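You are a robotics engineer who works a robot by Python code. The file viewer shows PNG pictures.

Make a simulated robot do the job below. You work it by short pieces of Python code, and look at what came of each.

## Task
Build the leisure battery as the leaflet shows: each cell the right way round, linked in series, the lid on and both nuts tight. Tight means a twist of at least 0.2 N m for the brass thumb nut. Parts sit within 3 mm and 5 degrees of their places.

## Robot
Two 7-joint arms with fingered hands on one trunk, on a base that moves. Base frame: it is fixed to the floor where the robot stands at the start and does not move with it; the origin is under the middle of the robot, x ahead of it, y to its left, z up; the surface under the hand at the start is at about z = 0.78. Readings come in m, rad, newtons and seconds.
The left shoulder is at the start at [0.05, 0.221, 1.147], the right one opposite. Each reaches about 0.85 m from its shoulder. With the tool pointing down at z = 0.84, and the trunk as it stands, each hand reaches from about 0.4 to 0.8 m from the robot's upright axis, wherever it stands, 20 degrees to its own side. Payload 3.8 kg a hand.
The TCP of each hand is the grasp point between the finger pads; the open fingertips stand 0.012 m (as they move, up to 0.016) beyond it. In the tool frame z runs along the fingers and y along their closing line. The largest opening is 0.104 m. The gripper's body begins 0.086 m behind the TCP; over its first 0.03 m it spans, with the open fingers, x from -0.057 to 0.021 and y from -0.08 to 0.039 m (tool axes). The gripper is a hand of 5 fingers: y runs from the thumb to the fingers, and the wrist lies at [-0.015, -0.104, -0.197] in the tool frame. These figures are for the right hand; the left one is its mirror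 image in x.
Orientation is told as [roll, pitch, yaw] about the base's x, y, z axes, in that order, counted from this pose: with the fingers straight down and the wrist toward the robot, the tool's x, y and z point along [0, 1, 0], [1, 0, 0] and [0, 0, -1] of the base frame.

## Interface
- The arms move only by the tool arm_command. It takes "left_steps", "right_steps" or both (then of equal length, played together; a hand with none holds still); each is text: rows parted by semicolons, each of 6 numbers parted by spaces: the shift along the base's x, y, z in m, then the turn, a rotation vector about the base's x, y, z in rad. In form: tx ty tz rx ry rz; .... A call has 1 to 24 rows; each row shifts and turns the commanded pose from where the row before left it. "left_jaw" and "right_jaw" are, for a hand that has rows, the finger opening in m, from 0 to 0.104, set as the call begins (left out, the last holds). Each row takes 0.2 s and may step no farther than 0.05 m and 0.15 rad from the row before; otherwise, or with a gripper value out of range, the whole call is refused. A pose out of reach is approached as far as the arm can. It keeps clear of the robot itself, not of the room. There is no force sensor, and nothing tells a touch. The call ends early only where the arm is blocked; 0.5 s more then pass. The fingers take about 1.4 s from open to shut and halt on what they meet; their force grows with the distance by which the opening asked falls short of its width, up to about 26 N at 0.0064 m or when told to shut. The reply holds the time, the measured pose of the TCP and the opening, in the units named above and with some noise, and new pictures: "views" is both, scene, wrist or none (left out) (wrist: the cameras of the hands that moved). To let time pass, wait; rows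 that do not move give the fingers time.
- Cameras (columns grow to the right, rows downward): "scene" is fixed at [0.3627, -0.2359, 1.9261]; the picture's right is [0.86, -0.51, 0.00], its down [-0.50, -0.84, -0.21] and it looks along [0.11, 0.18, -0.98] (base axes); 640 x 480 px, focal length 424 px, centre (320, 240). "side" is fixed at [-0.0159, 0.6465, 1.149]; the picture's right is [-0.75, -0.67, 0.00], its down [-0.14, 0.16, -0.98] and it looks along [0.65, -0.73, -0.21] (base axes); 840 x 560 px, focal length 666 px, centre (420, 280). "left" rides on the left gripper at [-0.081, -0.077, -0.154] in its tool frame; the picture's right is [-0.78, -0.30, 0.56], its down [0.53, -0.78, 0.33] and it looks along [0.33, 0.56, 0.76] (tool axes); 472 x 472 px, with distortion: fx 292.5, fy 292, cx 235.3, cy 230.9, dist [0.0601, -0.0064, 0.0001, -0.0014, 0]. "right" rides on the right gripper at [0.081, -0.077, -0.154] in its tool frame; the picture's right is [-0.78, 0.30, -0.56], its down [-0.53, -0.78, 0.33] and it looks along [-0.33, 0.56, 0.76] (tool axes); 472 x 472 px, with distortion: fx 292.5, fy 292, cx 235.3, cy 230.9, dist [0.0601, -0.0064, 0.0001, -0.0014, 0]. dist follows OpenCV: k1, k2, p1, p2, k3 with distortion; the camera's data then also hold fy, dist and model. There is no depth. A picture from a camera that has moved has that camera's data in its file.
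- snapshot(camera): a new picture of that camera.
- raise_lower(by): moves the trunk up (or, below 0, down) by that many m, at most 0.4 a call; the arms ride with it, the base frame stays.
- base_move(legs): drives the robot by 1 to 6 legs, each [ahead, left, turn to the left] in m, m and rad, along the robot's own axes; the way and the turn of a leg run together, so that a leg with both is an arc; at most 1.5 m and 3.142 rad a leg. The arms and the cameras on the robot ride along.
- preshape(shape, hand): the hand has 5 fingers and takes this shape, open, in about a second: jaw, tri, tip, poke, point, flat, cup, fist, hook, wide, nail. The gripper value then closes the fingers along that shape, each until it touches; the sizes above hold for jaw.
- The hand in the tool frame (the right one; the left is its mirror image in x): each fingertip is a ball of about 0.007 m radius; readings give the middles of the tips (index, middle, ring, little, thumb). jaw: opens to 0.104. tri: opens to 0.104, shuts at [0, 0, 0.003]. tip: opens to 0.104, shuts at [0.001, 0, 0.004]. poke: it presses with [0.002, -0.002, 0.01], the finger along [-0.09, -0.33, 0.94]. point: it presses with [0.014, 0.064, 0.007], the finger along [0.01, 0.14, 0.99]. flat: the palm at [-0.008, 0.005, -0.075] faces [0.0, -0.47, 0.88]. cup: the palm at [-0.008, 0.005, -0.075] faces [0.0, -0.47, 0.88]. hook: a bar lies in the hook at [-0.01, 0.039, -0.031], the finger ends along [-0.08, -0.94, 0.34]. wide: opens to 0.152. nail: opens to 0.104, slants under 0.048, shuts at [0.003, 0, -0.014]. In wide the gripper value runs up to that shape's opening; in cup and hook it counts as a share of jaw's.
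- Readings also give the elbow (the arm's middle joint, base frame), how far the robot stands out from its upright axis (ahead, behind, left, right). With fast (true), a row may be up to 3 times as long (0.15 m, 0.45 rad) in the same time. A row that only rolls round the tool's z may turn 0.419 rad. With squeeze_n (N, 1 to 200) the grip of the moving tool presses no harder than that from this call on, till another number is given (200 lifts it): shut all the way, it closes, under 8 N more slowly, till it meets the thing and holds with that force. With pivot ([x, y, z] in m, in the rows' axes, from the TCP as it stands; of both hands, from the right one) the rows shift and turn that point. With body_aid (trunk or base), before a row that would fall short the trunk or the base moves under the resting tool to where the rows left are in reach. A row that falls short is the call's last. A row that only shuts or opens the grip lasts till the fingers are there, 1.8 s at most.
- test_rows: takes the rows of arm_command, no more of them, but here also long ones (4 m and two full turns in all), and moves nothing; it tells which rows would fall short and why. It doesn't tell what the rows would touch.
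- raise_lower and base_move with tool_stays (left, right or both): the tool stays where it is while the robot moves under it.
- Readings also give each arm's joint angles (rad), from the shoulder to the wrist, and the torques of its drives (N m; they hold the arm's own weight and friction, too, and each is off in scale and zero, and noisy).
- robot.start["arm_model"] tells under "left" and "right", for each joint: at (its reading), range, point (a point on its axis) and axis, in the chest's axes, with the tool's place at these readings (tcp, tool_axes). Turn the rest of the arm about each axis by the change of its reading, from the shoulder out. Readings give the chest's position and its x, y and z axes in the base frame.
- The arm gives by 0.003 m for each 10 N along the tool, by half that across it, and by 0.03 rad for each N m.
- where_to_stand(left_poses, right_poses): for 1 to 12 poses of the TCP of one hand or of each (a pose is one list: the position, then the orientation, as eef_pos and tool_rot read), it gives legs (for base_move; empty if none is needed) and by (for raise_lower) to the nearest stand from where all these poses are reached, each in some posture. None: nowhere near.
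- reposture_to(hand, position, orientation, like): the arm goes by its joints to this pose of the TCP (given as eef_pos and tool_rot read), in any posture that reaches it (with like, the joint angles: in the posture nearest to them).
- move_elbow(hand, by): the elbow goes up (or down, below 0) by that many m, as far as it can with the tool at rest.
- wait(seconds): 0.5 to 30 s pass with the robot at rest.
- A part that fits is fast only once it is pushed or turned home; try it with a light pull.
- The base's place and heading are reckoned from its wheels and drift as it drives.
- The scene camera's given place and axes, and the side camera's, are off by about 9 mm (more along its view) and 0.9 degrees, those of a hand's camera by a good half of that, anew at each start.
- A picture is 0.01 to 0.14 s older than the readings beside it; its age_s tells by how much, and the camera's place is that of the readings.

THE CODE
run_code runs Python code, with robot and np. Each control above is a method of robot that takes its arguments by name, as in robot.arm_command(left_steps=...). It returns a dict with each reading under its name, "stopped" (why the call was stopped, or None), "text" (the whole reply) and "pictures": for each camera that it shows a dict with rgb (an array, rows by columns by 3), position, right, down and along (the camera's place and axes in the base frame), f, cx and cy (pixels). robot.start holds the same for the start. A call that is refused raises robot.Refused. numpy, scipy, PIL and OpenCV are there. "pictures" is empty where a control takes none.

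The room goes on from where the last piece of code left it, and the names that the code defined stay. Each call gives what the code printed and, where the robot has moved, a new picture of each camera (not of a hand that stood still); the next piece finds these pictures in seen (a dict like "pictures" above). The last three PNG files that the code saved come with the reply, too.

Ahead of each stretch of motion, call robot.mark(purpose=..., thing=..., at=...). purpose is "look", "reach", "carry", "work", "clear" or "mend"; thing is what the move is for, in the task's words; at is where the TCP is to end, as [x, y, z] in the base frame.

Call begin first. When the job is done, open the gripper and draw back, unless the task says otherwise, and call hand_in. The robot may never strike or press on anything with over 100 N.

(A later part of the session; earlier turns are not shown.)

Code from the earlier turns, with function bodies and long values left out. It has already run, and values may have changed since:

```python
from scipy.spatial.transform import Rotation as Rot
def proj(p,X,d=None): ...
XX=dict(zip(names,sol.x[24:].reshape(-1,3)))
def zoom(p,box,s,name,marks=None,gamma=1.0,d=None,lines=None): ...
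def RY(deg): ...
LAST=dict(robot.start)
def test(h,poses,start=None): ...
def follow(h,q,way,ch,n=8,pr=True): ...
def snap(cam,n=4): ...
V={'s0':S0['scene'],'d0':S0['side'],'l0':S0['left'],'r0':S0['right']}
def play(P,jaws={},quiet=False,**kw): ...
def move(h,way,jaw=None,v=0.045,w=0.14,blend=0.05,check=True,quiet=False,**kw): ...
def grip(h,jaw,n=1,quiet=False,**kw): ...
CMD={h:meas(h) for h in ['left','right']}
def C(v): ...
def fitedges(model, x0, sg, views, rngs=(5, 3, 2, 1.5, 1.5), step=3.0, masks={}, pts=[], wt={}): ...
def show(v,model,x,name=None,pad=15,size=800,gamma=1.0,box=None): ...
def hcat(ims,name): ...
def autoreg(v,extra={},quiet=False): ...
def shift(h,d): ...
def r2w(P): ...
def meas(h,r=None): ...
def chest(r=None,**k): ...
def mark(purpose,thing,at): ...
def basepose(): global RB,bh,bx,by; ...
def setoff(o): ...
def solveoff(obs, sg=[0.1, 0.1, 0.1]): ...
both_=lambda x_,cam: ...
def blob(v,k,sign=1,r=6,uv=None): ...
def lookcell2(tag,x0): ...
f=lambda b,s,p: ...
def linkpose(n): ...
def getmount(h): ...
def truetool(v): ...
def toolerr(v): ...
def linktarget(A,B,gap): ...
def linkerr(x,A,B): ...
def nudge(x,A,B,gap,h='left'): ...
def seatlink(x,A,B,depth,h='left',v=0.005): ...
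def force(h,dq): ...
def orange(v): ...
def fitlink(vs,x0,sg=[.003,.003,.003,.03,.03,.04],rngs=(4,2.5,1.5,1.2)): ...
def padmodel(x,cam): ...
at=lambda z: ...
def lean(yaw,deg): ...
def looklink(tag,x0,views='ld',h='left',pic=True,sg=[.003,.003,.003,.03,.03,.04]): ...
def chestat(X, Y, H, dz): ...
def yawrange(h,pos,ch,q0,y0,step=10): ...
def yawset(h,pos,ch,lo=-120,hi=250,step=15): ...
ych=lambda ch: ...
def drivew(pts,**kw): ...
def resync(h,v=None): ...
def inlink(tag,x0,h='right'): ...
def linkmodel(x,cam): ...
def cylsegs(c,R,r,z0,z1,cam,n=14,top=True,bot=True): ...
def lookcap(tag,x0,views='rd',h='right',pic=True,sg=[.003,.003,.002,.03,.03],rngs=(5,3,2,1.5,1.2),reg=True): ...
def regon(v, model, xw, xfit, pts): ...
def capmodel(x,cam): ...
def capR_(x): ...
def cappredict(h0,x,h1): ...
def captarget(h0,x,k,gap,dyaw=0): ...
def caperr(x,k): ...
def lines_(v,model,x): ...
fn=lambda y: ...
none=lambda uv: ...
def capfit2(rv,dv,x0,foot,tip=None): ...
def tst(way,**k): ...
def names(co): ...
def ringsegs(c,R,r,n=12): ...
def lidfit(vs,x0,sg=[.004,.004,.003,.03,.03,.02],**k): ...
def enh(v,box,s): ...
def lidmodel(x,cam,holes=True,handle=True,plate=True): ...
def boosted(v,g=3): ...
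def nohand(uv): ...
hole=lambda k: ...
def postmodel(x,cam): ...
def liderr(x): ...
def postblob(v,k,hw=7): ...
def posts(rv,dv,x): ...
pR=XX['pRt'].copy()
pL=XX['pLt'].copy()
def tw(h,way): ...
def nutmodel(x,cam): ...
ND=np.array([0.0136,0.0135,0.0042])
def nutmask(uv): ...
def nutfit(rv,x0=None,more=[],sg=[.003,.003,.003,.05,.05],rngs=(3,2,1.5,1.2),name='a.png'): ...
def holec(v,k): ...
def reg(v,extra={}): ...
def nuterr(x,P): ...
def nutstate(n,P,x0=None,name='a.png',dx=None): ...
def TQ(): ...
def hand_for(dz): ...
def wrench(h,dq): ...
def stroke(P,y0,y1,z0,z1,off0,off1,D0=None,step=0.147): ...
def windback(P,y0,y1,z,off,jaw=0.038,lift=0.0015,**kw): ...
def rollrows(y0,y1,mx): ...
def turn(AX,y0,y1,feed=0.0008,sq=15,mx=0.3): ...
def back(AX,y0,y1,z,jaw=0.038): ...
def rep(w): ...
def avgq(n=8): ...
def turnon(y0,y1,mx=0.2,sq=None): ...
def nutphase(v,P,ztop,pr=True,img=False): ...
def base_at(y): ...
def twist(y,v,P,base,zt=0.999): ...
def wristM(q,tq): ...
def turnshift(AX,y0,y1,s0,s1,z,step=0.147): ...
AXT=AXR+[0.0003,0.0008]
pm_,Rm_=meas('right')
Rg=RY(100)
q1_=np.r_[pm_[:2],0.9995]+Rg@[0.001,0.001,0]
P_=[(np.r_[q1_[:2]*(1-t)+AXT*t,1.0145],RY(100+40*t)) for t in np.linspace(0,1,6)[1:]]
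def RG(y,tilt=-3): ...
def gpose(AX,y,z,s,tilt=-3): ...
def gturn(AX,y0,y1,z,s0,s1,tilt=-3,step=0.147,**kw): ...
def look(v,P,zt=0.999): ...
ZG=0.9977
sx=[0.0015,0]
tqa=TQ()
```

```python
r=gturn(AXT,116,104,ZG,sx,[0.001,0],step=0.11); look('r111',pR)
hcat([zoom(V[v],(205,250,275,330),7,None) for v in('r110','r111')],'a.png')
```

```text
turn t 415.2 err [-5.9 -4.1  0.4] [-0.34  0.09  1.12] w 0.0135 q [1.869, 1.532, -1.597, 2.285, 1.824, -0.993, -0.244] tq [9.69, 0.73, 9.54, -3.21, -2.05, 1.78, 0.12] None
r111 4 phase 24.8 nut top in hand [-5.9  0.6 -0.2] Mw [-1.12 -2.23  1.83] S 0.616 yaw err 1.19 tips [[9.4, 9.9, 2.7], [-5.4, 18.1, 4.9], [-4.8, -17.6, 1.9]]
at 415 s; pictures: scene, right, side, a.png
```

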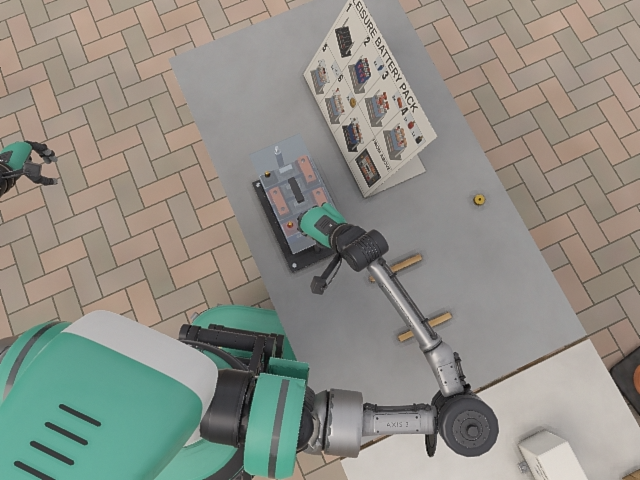

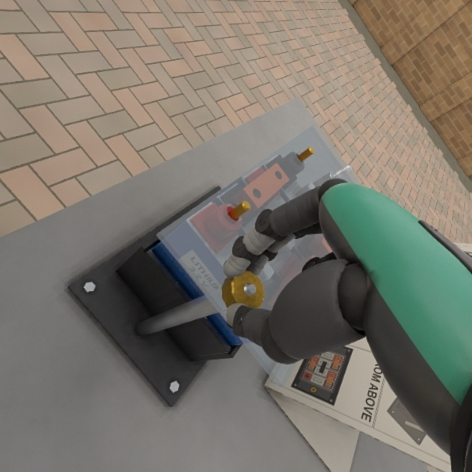

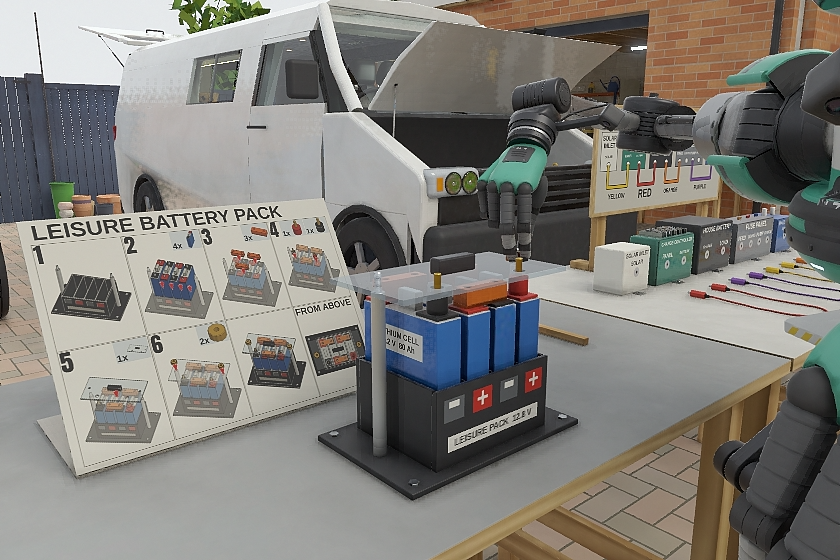

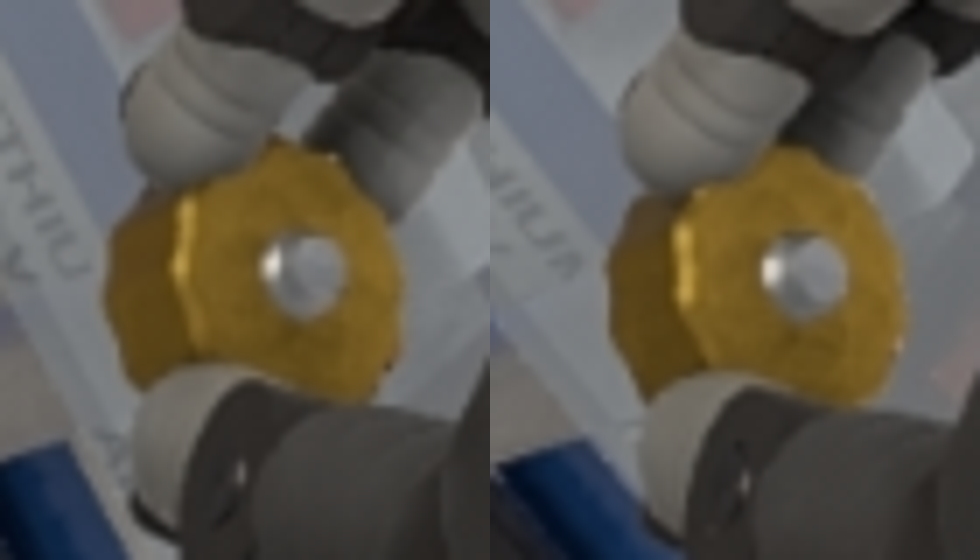

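```python
r=gturn(AXT,104,95,ZG,[0.001,0],[0.001,0],step=0.09); look('r112',pR)
hcat([zoom(V[v],(205,250,275,330),7,None) for v in('r111','r112')],'a.png')
```

```text
turn t 416.1 err [-6.9  3.3  1.3] [ 0.16 -0.1   0.76] w 0.0057 q [1.864, 1.548, -1.587, 2.349, 1.667, -0.965, 0.009] tq [7.9, 6.12, 7.67, -4.41, -2.75, -1.66, -0.22] None
r112 5 phase 25.8 nut top in hand [-6.2 -5.5 -0.3] Mw [ 1.63 -2.69  1.75] S 0.501 yaw err 0.77 tips [[10.2, 5.9, 2.4], [-12.1, 10.8, 3.6], [12.1, 3.4, -2.7]]
at 416 s; pictures: scene, right, side, a.png
```

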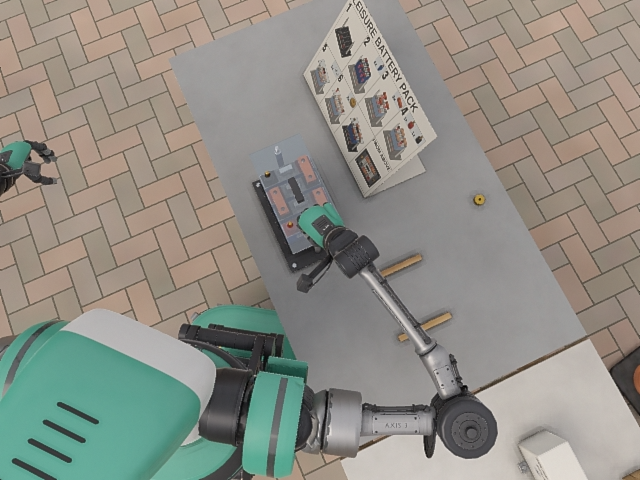

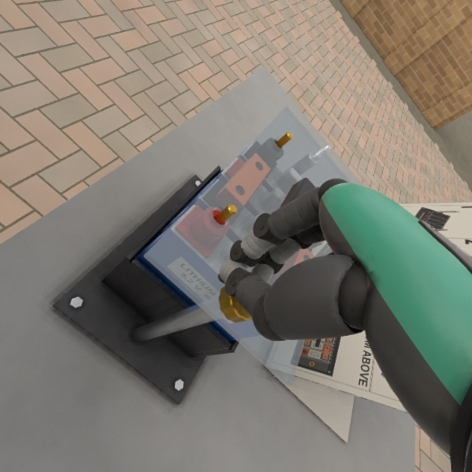

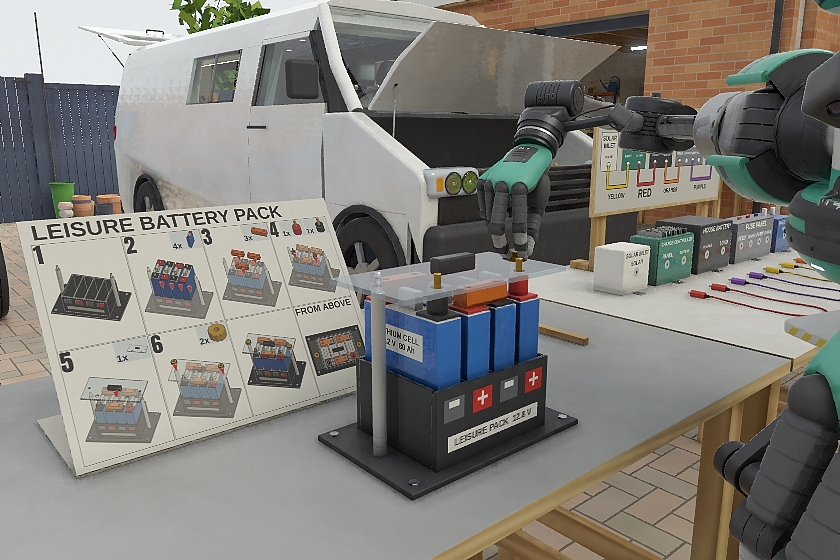

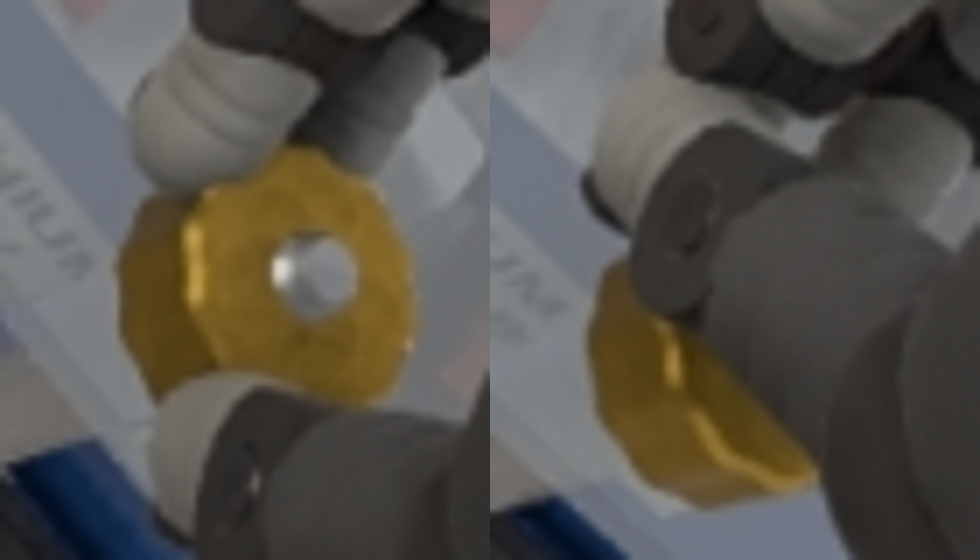

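```python
pm_,Rm_=meas('right'); Rg=RG(95)
mark('clear','brass thumb nut',np.r_[pm_[:2],1.03])
q1_=np.r_[pm_[:2],0.9985]+RY(95)@[0.001,0.001,0]
r=play({'right':[(q1_,Rg),(q1_+[0,0,0.008],Rg),(q1_+[0,0,0.025],RG(93,-1.5))]},{'right':0.008},quiet=True); rep('lift')
V['r113']=snap('right',6); reg('r113'); nutphase('r113',pR,0.999)
n2=XX['n2'].copy()
for y in (0,10,20,30):
    print(y,end=' '); tw('right',[([0.56,-0.17,1.03],70),([0.80,-0.20,0.92],35),([n2[0],n2[1],0.835],y),([n2[0],n2[1],0.792],y)])
follow('right',LAST['right_joint angles'],[([0.56,-0.17,1.03],70),([0.80,-0.20,0.92],35),([n2[0],n2[1],0.835],15),([n2[0],n2[1],0.792],15)],chest())
hcat([zoom(V['r113'],(175,250,275,350),7,None)],'a.png')
```

```text
lift t 417.2 err [-0.4 -2.1 -1.4] [-0.12 -0.01  0.08] w 0.0072 q [1.902, 1.506, -1.527, 2.347, 1.674, -1.063, 0.117] tq [8.68, -0.65, 8.26, -0.59, 0.28, 0.53, 0.1] None
r113 reg [-0.2  1.   0.6  3.2 -0.4  0.9] {'bB': 0.1, 'bC': 0.2, 'bD': 0.1, 'h5': 0.1, 'h6': 0.1}
r113 hand yaw 93.2 {10: (15.7, 0.07), 11: (16.2, 0.13), 12: (24.2, 0.19), 14: (7.1, 0.04), 16: (17.0, 0.09)} 57
0 every row is in reach
10 every row is in reach
20 every row is in reach
30 every row is in reach
[ 0.56 -0.17  1.03] 70 [ 1.81  1.86 -1.4   2.26  1.67 -1.15  0.08] margin 0.16 err 0.000 elbow [ 0.42 -0.57  1.15]
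[ 0.8  -0.2   0.92] 35 [ 1.54  1.53 -1.49  1.51  1.38 -0.86  0.32] margin 0.32 err 0.000 elbow [ 0.49 -0.5   1.15]
[ 0.909 -0.181  0.835] 15 [ 1.39  1.04 -1.42  0.74  1.29 -0.76  0.44] margin 0.70 err 0.000 elbow [ 0.52 -0.37  1.1 ]
[ 0.909 -0.181  0.792] 15 [ 1.28  0.95 -1.32  0.6   1.29 -0.69  0.37] margin 0.56 err 0.000 elbow [ 0.52 -0.35  1.08]
at 417 s; pictures: scene, right, side, a.png
```

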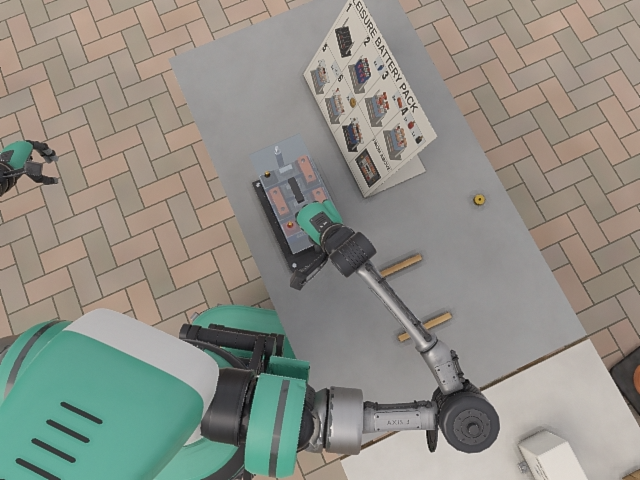

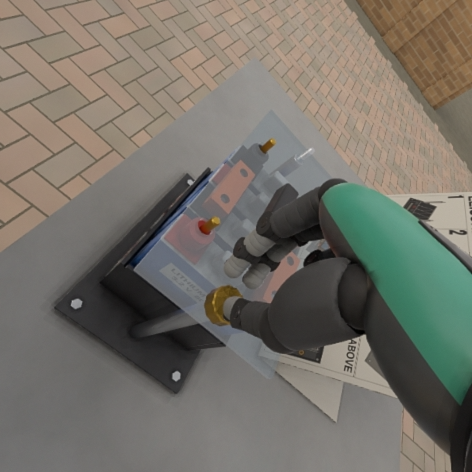

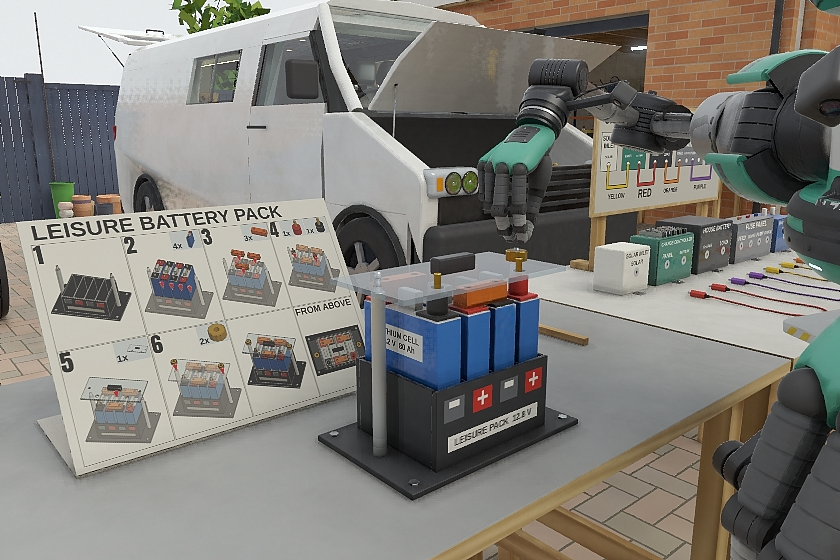

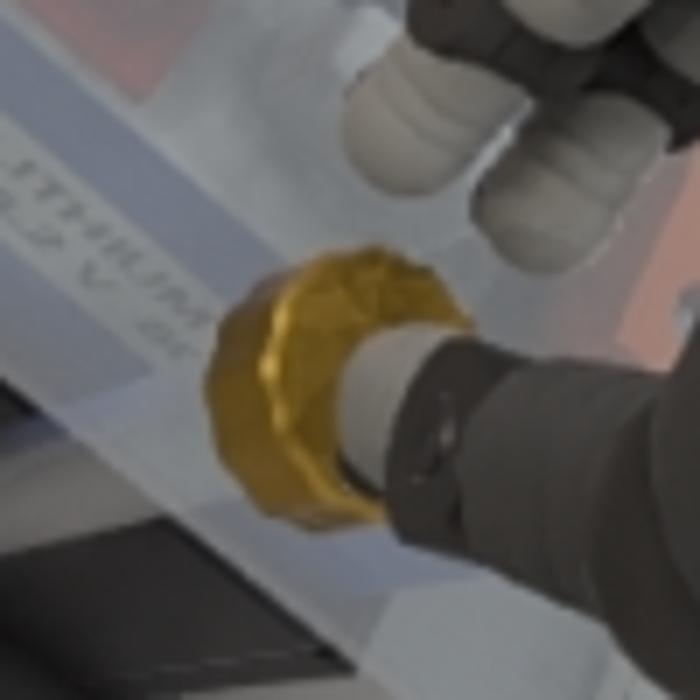

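```python
mark('reach','brass thumb nut',[n2[0],n2[1],0.793])
r=move('right',[([0.55,-0.17,1.03],72),([0.82,-0.20,0.91],28),([n2[0],n2[1],0.87],15),([n2[0],n2[1],0.83],15)],jaw=0.044,blend=0.05)
V['r114']=snap('right',6); autoreg('r114'); toolerr('r114')
u=proj(C('r114'),n2)[0]
xn,inf=fitedges(nutmodel,np.r_[n2,0,0],[.004,.004,.0003,.001,.001],['r114'],rngs=(6,4,3,2,1.5),step=1.5); print(xn,inf['n'])
show('r114',nutmodel,xn,'a.png',size=600,pad=20)
```

```text
t 420.7 rows 15
right pos [ 0.9081 -0.183   0.8295] rpy [ 0.29  0.4  15.15] err mm [-0.9 -1.7 -0.5] deg [0.17 0.46 0.15] w 0.041 
   q [1.566, 1.04, -1.789, 0.744, 1.508, -0.682, 0.452] tq [16.4, 3.72, 5.66, -0.97, -0.16, 0.63, 0.15] elbow [0.5643, -0.3201, 1.1165]
no registration r114 ['n2']
r114 true-cmd mm [-1.4 -0.   0.9] deg [0.18 0.49 0.07]
[ 0.9087 -0.1805  0.7935 -0.0001 -0.0001] {'r114': (121, 101, 0.22)}
at 421 s; pictures: scene, right, side, a.png
```

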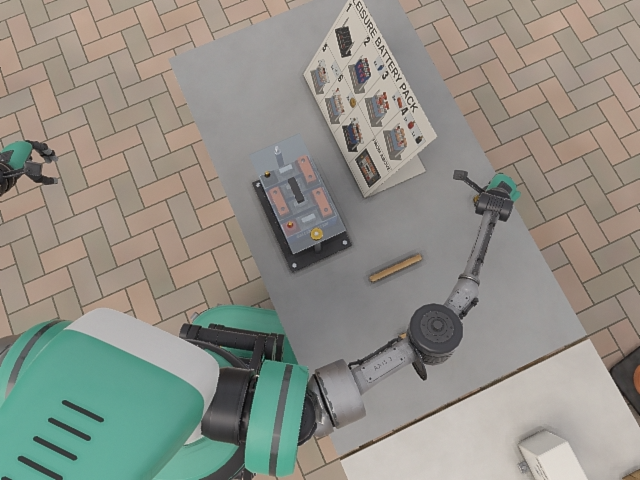

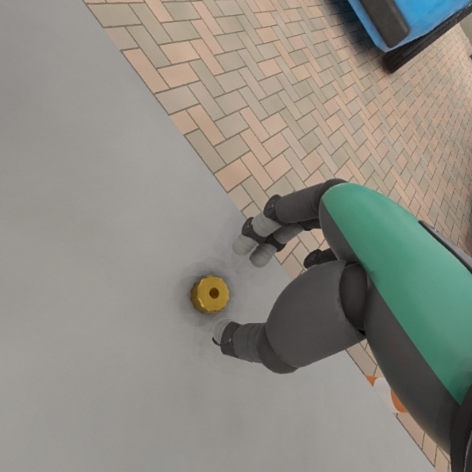

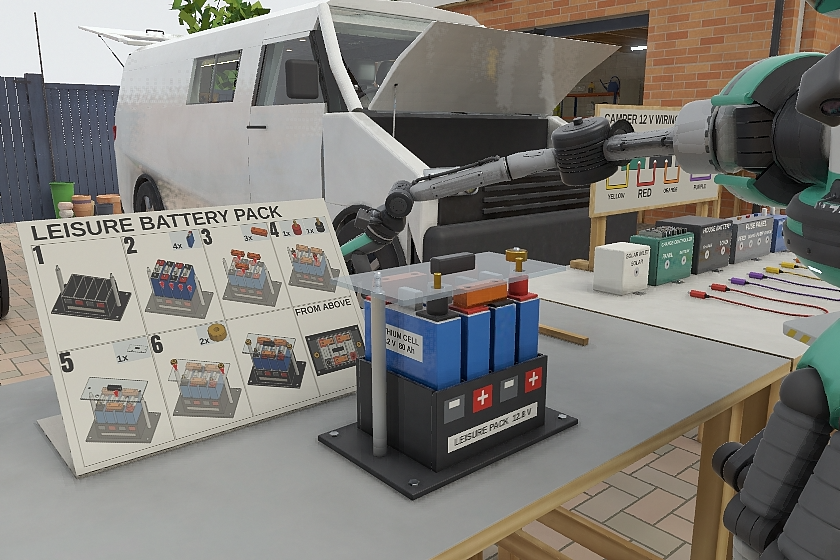

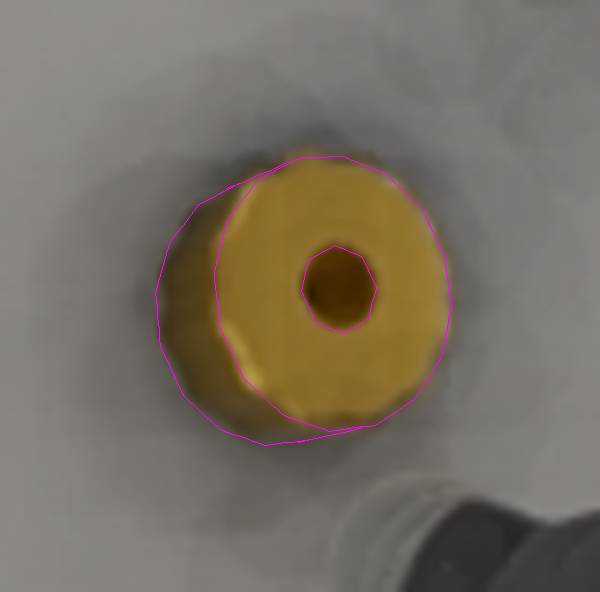

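```python
e_=truetool('r114')[0]-CMD['right'][0]; Rg=RY(15)
tgt=np.array([xn[0],xn[1],0.7930])-Rg@[-0.001,0,0]-e_
tqa=TQ()
r=move('right',[(tgt+[0,0,0.018],Rg),(tgt,Rg)],jaw=0.04,v=0.02,blend=0.008)
print('F',force('right',TQ()-tqa))
V['r115']=snap('right',4); toolerr('r115')
xq=nutfit('r115',np.r_[xn[:3],0,0],sg=[.004,.004,.0002,.002,.002],name=None)
tp_,tR_=truetool('r115'); ih=tR_.T@(xq[:3]-tp_)
assert abs(ih[0]+0.001)<0.0025 and abs(ih[1])<0.003
r=grip('right',0.0,1,squeeze_n=15); print(LAST['right_fingertips'])
mark('carry','brass thumb nut',[pL[0],pL[1],1.01])
r=move('right',[shift('right',[-0.004,0,0.035])],v=0.014); print(LAST['right_fingertips'])
V['r116']=snap('right',6); x116=nutfit('r116')
```

```text
t 422.5 rows 4
right pos [ 0.9097 -0.1801  0.7925] rpy [ 0.17  0.23 15.15] err mm [-0.1 -0.6  0.4] deg [0.11 0.27 0.15] w 0.041 
   q [1.454, 0.958, -1.745, 0.609, 1.574, -0.614, 0.384] tq [14.97, 5.74, 4.2, -1.07, -0.1, 0.36, 0.13] elbow [0.5611, -0.2987, 1.0929]
F [ 0.5 -2.  -1.9]
r115 true-cmd mm [0.1 0.5 1.2] deg [0.26 0.27 0.24]
r115 nut [ 0.9097 -0.1795  0.7935] tilt [-2. -0.] {'r115': (111, 93, 0.23)} in hand [-0.5 -0.4 -0.2] sd [ 0.2  0.1  0.2 10.5  2. ]
t 423.6 rows 1
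right pos [ 0.9102 -0.1805  0.7928] rpy [ 0.29  0.29 15.15] err mm [ 0.4 -1.   0.7] deg [0.2  0.35 0.15] w 0.0189 
   q [1.452, 0.955, -1.744, 0.6, 1.58, -0.614, 0.377] tq [14.24, 4.56, 3.88, -0.86, 0.03, 0.38, 0.12] elbow [0.5614, -0.2984, 1.0926]
[[0.0091, 0.0163, 0.0042], [-0.0092, 0.0159, 0.0039], [-0.0245, -0.0065, -0.0552], [-0.036, -0.0079, -0.0626], [-0.0001, -0.0206, 0.0037]]
t 425.2 rows 5
right pos [ 0.905  -0.1811  0.8261] rpy [ 0.17  0.4  15.15] err mm [-0.8 -1.6 -1. ] deg [0.06 0.43 0.15] w 0.0185 
   q [1.546, 1.054, -1.759, 0.775, 1.468, -0.684, 0.48] tq [15.93, 3.11, 6.47, -1.25, -0.01, 0.56, 0.1] elbow [0.5649, -0.3252, 1.1118]
[[0.0085, 0.0157, 0.0041], [-0.0087, 0.0163, 0.003], [-0.0259, -0.0039, -0.0651], [-0.0369, -0.0047, -0.0701], [-0.0001, -0.0176, 0.0028]]
r116 nut [ 0.9061 -0.1825  0.8264] tilt [1.2 3.4] {'r116': (114, 97, 0.24)} in hand [-1.6  1.1  1.2] sd [ 0.4  0.3  0.7 10.6 14.3]
at 425 s; pictures: scene, right, side, a.png
```

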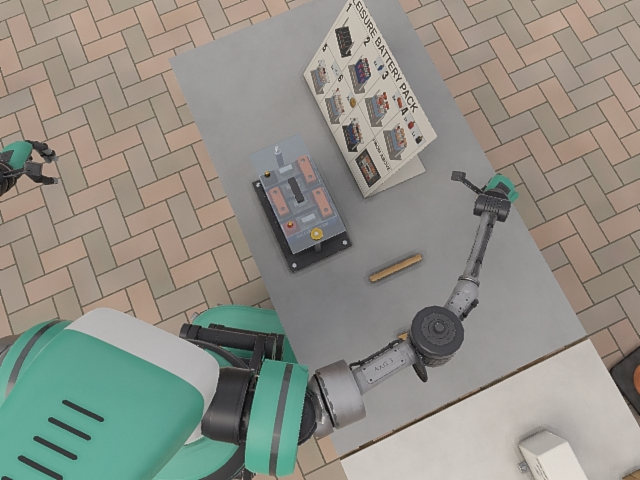

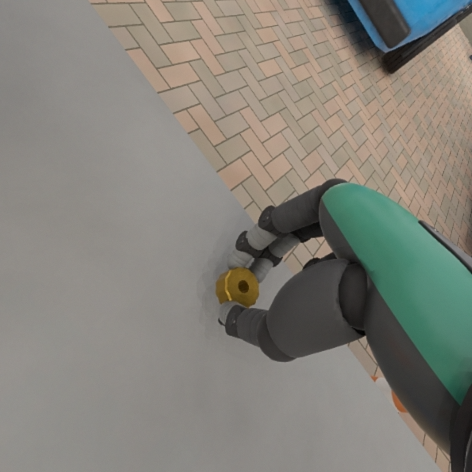

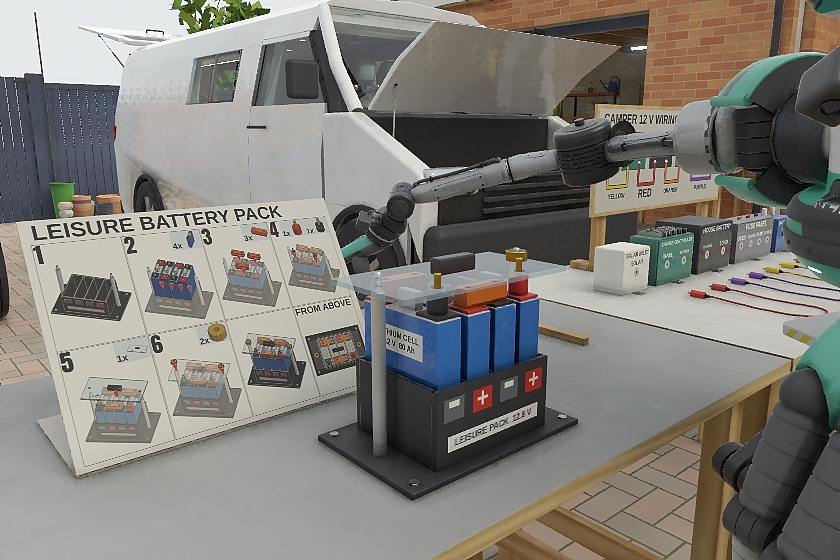

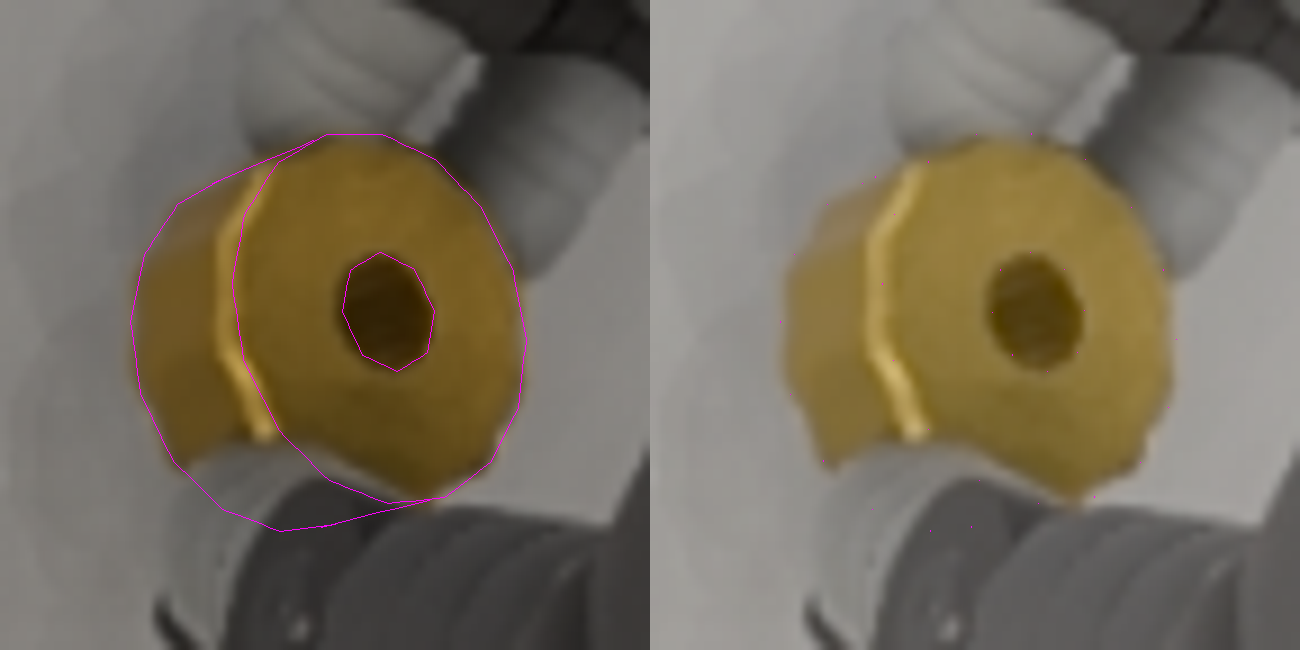

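```python
wy=[([0.80,-0.20,0.93],35),([0.62,-0.15,1.04],80),([0.51,0.03,1.045],130),([pL[0],pL[1],1.035],175),([pL[0],pL[1],1.02],175)]
follow('right',LAST['right_joint angles'],wy+[([pL[0],pL[1],1.002],y) for y in (190,180,170,150,120,90,60,30,0,-15,-30,-45)],chest())
for y in (170,180,190,200):
    print(y,end=' '); tw('right',wy[:3]+[([pL[0],pL[1],1.035],y),([pL[0],pL[1],1.02],y),([pL[0],pL[1],1.0],y)]+[([pL[0],pL[1],1.0],t) for t in (120,60,0,-15,-30,-45,-60)])
```

```text
[ 0.8  -0.2   0.93] 35 [ 1.57  1.54 -1.47  1.52  1.38 -0.9   0.32] margin 0.85 err 0.000 elbow [ 0.49 -0.5   1.14]
[ 0.62 -0.15  1.04] 80 [ 1.67  1.68 -1.26  1.94  1.83 -1.19 -0.25] margin 0.57 err 0.000 elbow [ 0.46 -0.53  1.16]
[0.51  0.03  1.045] 130 [ 1.65  0.99 -1.21  1.61  1.99 -1.41 -0.75] margin 0.58 err 0.000 elbow [ 0.53 -0.35  1.14]
[0.483 0.157 1.035] 175 [ 1.82  0.06 -1.37  0.3   2.04 -1.93 -1.78] margin 0.08 err 0.000 elbow [ 0.42 -0.11  1.18]
[0.483 0.157 1.02 ] 175 [ 1.79  0.11 -1.37  0.38  2.05 -1.89 -1.76] margin 0.08 err 0.000 elbow [ 0.43 -0.12  1.17]
[0.483 0.157 1.002] 190 [ 1.8  -0.09 -1.38  0.06  1.93 -2.01 -2.13] margin 0.00 err 0.018 elbow [ 0.38 -0.09  1.18]
[0.483 0.157 1.002] 180 [ 1.77 -0.   -1.33  0.19  1.94 -1.95 -1.93] margin 0.00 err 0.015 elbow [ 0.4  -0.1   1.17]
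[0.483 0.157 1.002] 170 [ 1.73  0.22 -1.35  0.59  2.05 -1.78 -1.62] margin 0.06 err 0.001 elbow [ 0.45 -0.14  1.16]
[0.483 0.157 1.002] 150 [ 1.67  0.43 -1.28  0.96  1.99 -1.53 -1.19] margin 0.26 err 0.000 elbow [ 0.49 -0.19  1.14]
[0.483 0.157 1.002] 120 [ 1.61  0.63 -1.25  1.34  1.76 -1.24 -0.55] margin 0.52 err 0.000 elbow [ 0.51 -0.25  1.13]
[0.483 0.157 1.002] 90 [ 1.64  0.72 -1.32  1.59  1.41 -1.13  0.18] margin 0.79 err 0.000 elbow [ 0.52 -0.27  1.14]
[0.483 0.157 1.002] 60 [ 1.7   0.67 -1.4   1.7   1.09 -1.3   0.88] margin 0.71 err 0.000 elbow [ 0.52 -0.26  1.15]
[0.483 0.157 1.002] 30 [ 1.83  0.54 -1.57  1.64  1.04 -1.55  1.44] margin 0.46 err 0.000 elbow [ 0.5  -0.22  1.18]
[0.483 0.157 1.002] 0 [ 2.03  0.32 -1.84  1.42  1.29 -1.68  1.92] margin 0.32 err 0.000 elbow [ 0.46 -0.17  1.23]
[0.483 0.157 1.002] -15 [ 2.1   0.19 -1.98  1.27  1.48 -1.73  2.1 ] margin 0.28 err 0.000 elbow [ 0.44 -0.15  1.24]
[0.483 0.157 1.002] -30 [ 2.09  0.08 -2.05  1.08  1.62 -1.81  2.24] margin 0.20 err 0.000 elbow [ 0.41 -0.13  1.24]
[0.483 0.157 1.002] -45 [ 2.05 -0.03 -2.09  0.86  1.74 -1.9   2.36] margin 0.10 err 0.000 elbow [ 0.39 -0.11  1.23]
170 every row is in reach
180 every row is in reach
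190 right hand would fall short: row 4, 5, 6, 7 (row 4: joint 6 at its end (1 is at the shoulder); short by 0.013 m and 0.105 rad; another posture of the arm reaches the last pose; with body_aid the robot looks for a place from which the rows are in reach)
200 right hand would fall short: row 4, 5, 6, 7 (row 4: joint 6 at its end (1 is at the shoulder); short by 0.022 m and 0.209 rad; another posture of the arm reaches the last pose; with body_aid the robot looks for a place from which the rows are in reach)
at 425 s; pictures: scene, side
```

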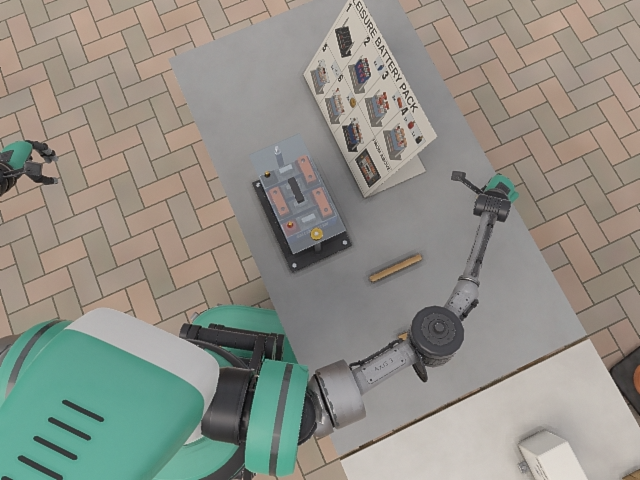

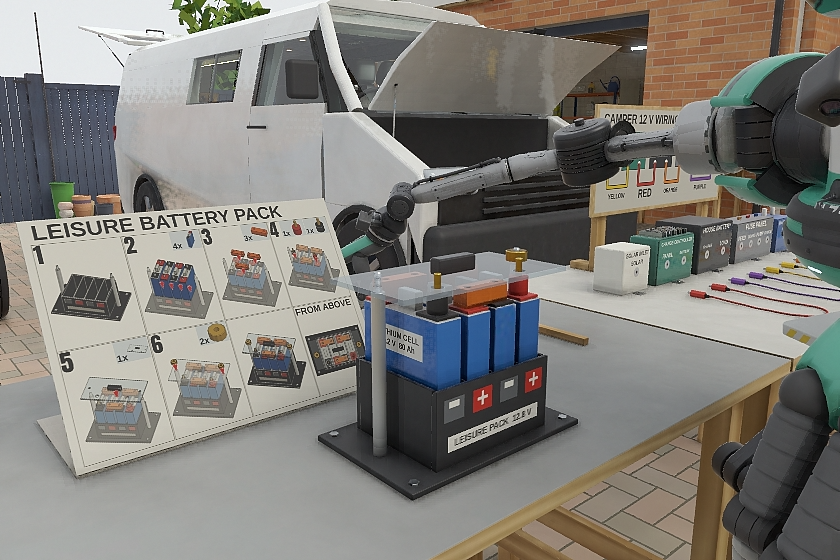

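```python
NIH=np.array([-0.0011,0.0007,-0.0002])
Rg=RY(168); hp=np.array([pL[0],pL[1],pL[2]+0.005+ND[1]])-Rg@NIH+[0,0.0008,0]
r=move('right',[([0.80,-0.20,0.93],35),([0.62,-0.15,1.04],80),([0.51,0.03,1.045],130),([hp[0],hp[1],1.034],168),(hp,168)],blend=0.06)
x117=nutstate(117,pL)
```

```text
t 430.9 rows 22
right pos [0.4824 0.1535 1.0204] rpy [  0.     0.46 168.13] err mm [-0.7 -2.8  0.4] deg [-0.09 -0.45  0.13] w 0.0182 
   q [1.791, 0.25, -1.478, 0.627, 2.169, -1.742, -1.583] tq [21.75, 0.44, 6.0, 0.68, 1.35, -0.18, 0.13] elbow [0.4773, -0.1115, 1.1777]
r117 reg [ 0.9  2.   0.8 -1.4 -0.1 -0.8] {'bA': 0.2, 'h1': 0.0, 'h2': 0.3, 'h5': 0.0, 'h6': 0.2}
r117 true-cmd mm [ 0.1 -0.7  2.1] deg [-0.24 -0.47  0.14]
r117 nut [0.4828 0.1573 1.0207] tilt [ 1.7 -1.1] {'r117': (116, 112, 0.26), 'd117': (58, 45, 0.37)} in hand [-1.6  0.8  1.3] sd [ 0.1  0.1  0.1  9.  13. ]
nut foot - post top mm [0.4 1.  5.6]
at 431 s; pictures: scene, right, side, a.png
```

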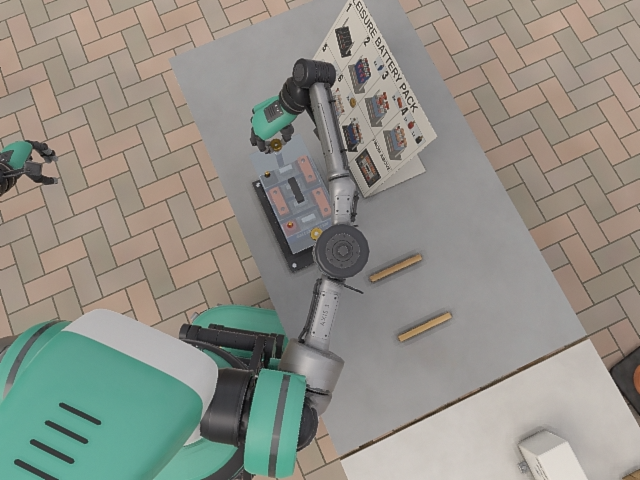

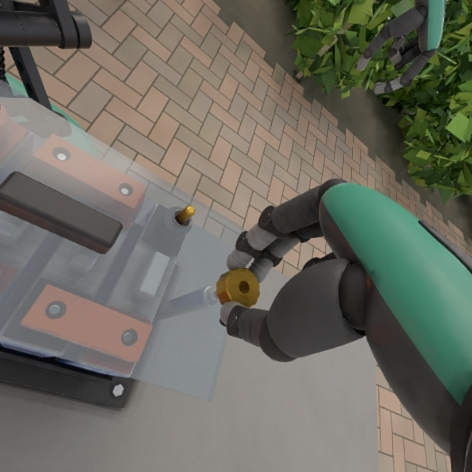

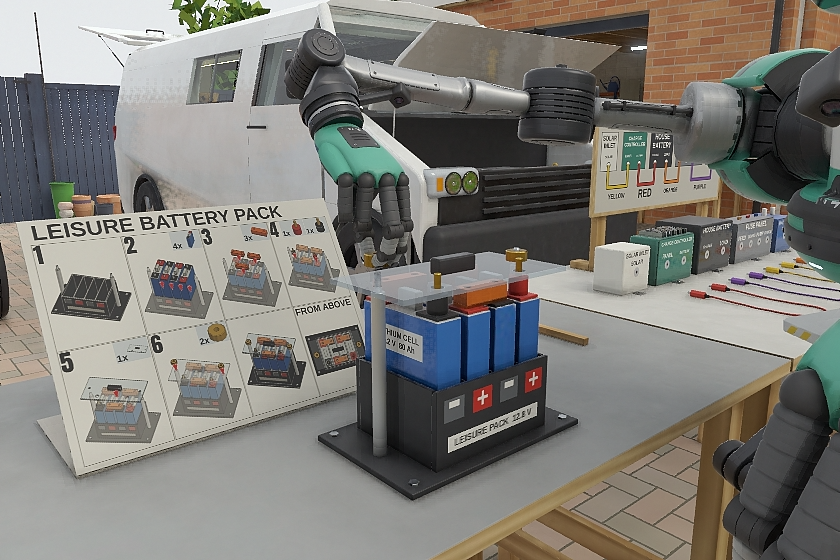

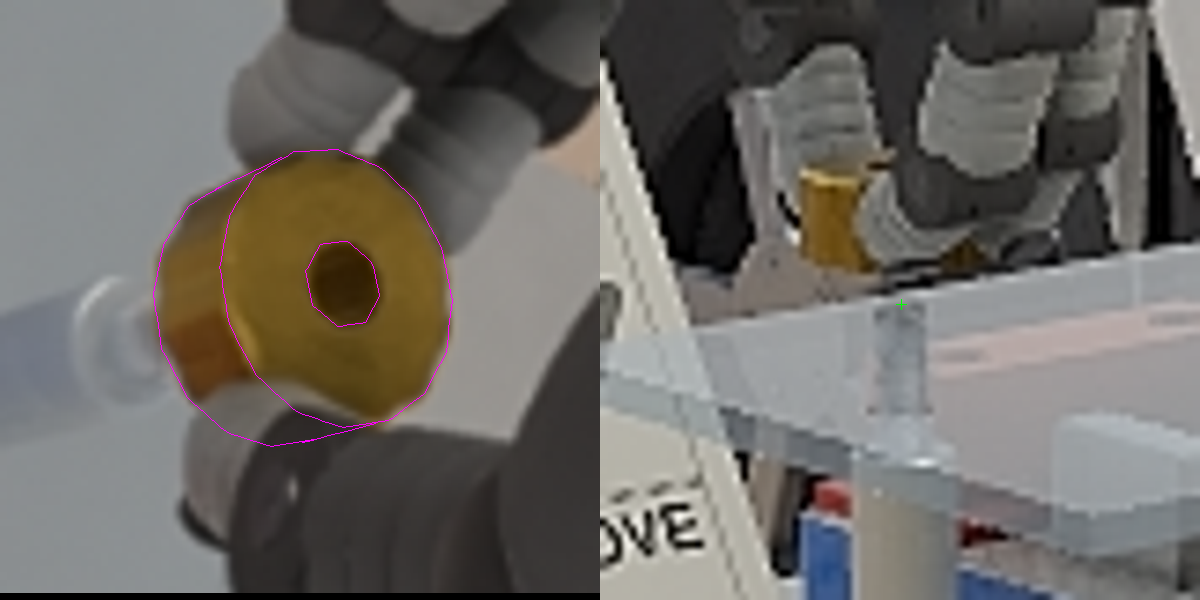

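```python
e_=nuterr(x117,pL); e_[:2]*=0.8
c0_=CMD['right']; Dr=Rot.from_rotvec(np.radians([-0.5,0.6,0])).as_matrix(); foot=pL+e_
def hand_for(dz): return (pL+[0,0,dz]+Dr@(c0_[0]-foot),Dr@c0_[1])
P_=[hand_for(d) for d in(0.003,0.001,-0.001,-0.003)]
print(test('right',P_).split('\n')[0])
mark('carry','brass thumb nut',hand_for(-0.011)[0])
tqa=TQ()
r=play({'right':P_},quiet=True); rep('down')
F_=force('right',TQ()-tqa); print('F',F_)
x118=nutstate(118,pL)
if F_[2]>-2.5 and nuterr(x118,pL)[2]<-0.0012:
    rem=-0.0122-nuterr(x118,pL)[2]; c1_=CMD['right']
    r=play({'right':[(c1_[0]+[0,0,rem*t],c1_[1]) for t in(0.3,0.6,0.85,1)]},quiet=True); rep('down')
    print('F',force('right',TQ()-tqa)); x119=nutstate(119,pL)
```

```text
nut foot - post top mm [0.4 1.  5.6]
every row is in reach
down t 432.0 err [-1.1 -0.9  0. ] [ 0.11 -0.52  0.08] w 0.0173 q [1.772, 0.244, -1.475, 0.613, 2.168, -1.74, -1.593] tq [21.74, 0.95, 5.67, 0.83, 1.38, -0.11, 0.13] None
F [ 0.5  0.1 -0.1]
r118 reg [ 0.5  0.9 -0.  -0.4  1.  -0.8] {'bA': 0.1, 'h1': 0.1, 'h2': 0.2, 'h5': 0.0, 'h6': 0.1}
r118 true-cmd mm [ 0.1 -0.   1.3] deg [ 0.03 -0.35  0.18]
r118 nut [0.483  0.1562 1.013 ] tilt [ 2.  -0.5] {'r118': (120, 100, 0.21), 'd118': (56, 40, 0.31)} in hand [-0.6  0.  -0.3] sd [ 0.1  0.1  0.1  9.2 11.9]
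nut foot - post top mm [ 0.5 -0.  -2.2]
nut foot - post top mm [ 0.5 -0.  -2.2]
nut foot - post top mm [ 0.5 -0.  -2.2]
down t 433.1 err [ 0.2 -1.1  0.3] [ 0.19 -0.42  0.08] w 0.0174 q [1.756, 0.25, -1.473, 0.623, 2.161, -1.728, -1.599] tq [20.63, 1.06, 5.14, 0.4, 0.78, -0.17, 0.11] None
F [ 1.3 -0.4 -2.4]
r119 reg [ 0.5  1.8 -0.2 -0.6  0.7  0.7] {'bA': 0.1, 'h1': 0.1, 'h2': 0.3, 'h5': 0.1, 'h6': 0.1}
r119 true-cmd mm [ 0.1 -0.1  3. ] deg [ 0.18 -0.25  0.15]
r119 nut [0.4827 0.1564 1.0044] tilt [ 1.4 -0.2] {'r119': (125, 115, 0.26), 'd119': (48, 43, 0.25)} in hand [-0.7  0.4 -0. ] sd [0.1 0.1 0.1 8.4 9.3]
nut foot - post top mm [  0.1  -0.  -10.7]
at 433 s; pictures: scene, right, side, a.png
```

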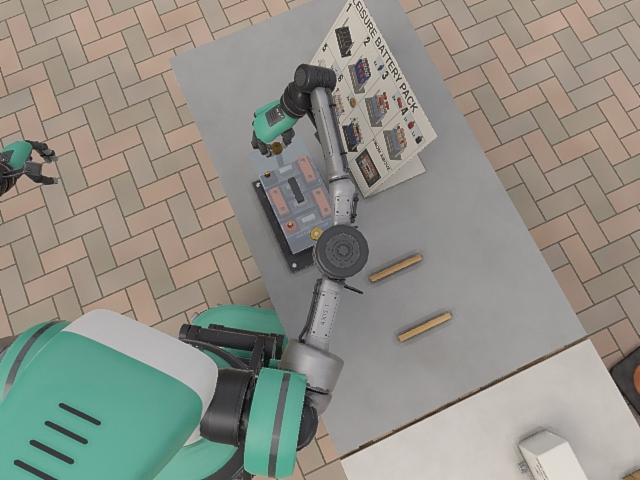

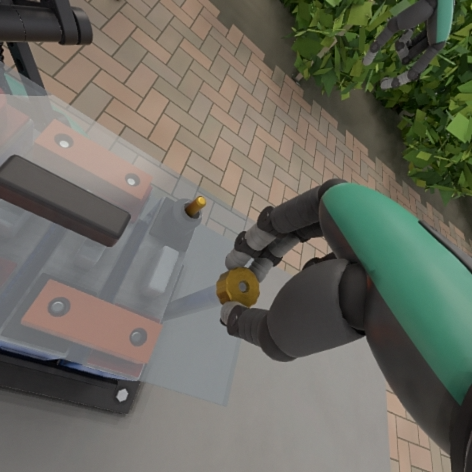

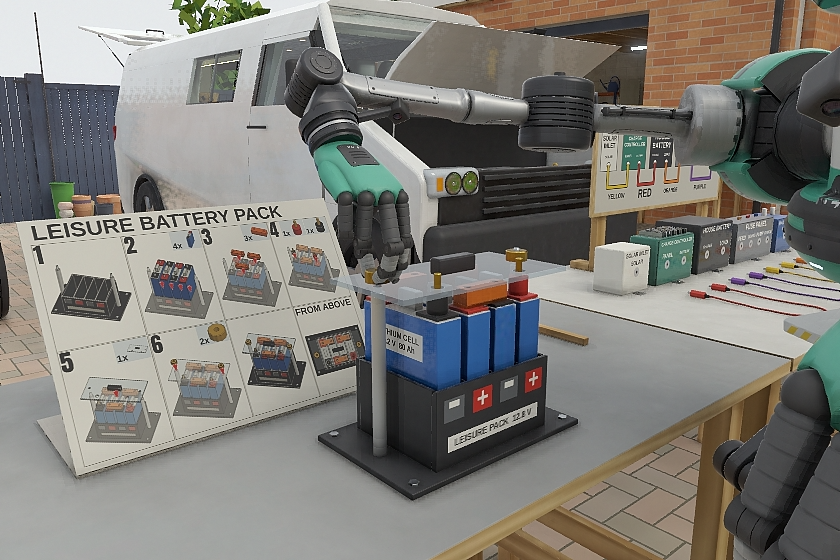

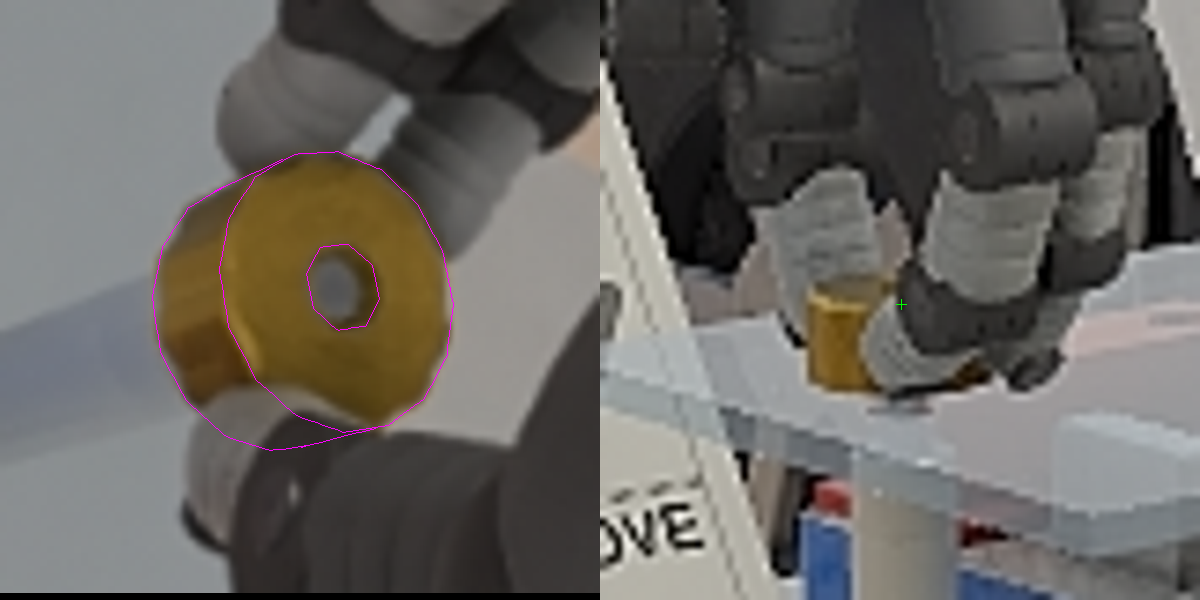

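```python
AXL=pL[:2]+[0.0,0.0003]
print(nutphase('r119',pL,1.0044,pr=False))
c0_=CMD['right']; q_=np.r_[AXL,c0_[0][2]-0.0005]
P_=[(q_,RY(y)) for y in rollrows(168,-48,0.3)]
print(test('right',P_).split('\n')[0])
mark('work','brass thumb nut',q_)
r=play({'right':P_},quiet=True); rep('turn'); look('r120',pL,1.0037)
r=back(AXL,-48,168,1.002); x121=nutstate(121,pL,np.r_[pL[:2],1.0037,0,0]); print(nutphase('r121',pL,x121[2],pr=False))
```

```text
26.2
every row is in reach
turn t 436.3 err [ 0.3 -1.9  1.4] [ 0.25  0.15 -0.04] w 0.0179 q [1.991, -0.019, -1.988, 0.817, 1.646, -1.967, 2.398] tq [19.04, 2.98, 4.22, -1.62, 0.0, -1.01, 0.06] None
r120 2 phase 17.4 nut top in hand [-0.4 -1.1 -1.3] Mw [-0.73 -0.52  0.47] S 0.148 yaw err -0.03 tips [[8.6, 15.0, 4.0], [-8.5, 14.6, 3.4], [-1.3, -18.9, 3.4]]
back t 439.3 err [ 0.1 -2.1 -0. ] [ 0.1  -0.37  0.36] w 0.0361 q [1.754, 0.257, -1.459, 0.641, 2.143, -1.721, -1.597] tq [21.73, 0.61, 5.55, 1.18, 1.21, -0.22, 0.11] None
r121 reg [ 0.4  1.5  1.2  0.   1.8 -0.2] {'bA': 0.1, 'h1': 0.0, 'h2': 0.2, 'h5': 0.0, 'h6': 0.1}
r121 true-cmd mm [ 0.4 -0.8  1.1] deg [ 0.06 -0.21  0.39]
r121 nut [0.4827 0.1565 1.0035] tilt [1.1 0.2] {'r121': (100, 92, 0.35), 'd121': (68, 53, 0.32)} in hand [-0.1  0.4 -0.4] sd [ 0.1  0.1  0.1 11.2 11.5]
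nut foot - post top mm [  0.   -0.  -11.6]
17.1
at 439 s; pictures: scene, right, side, a.png
```

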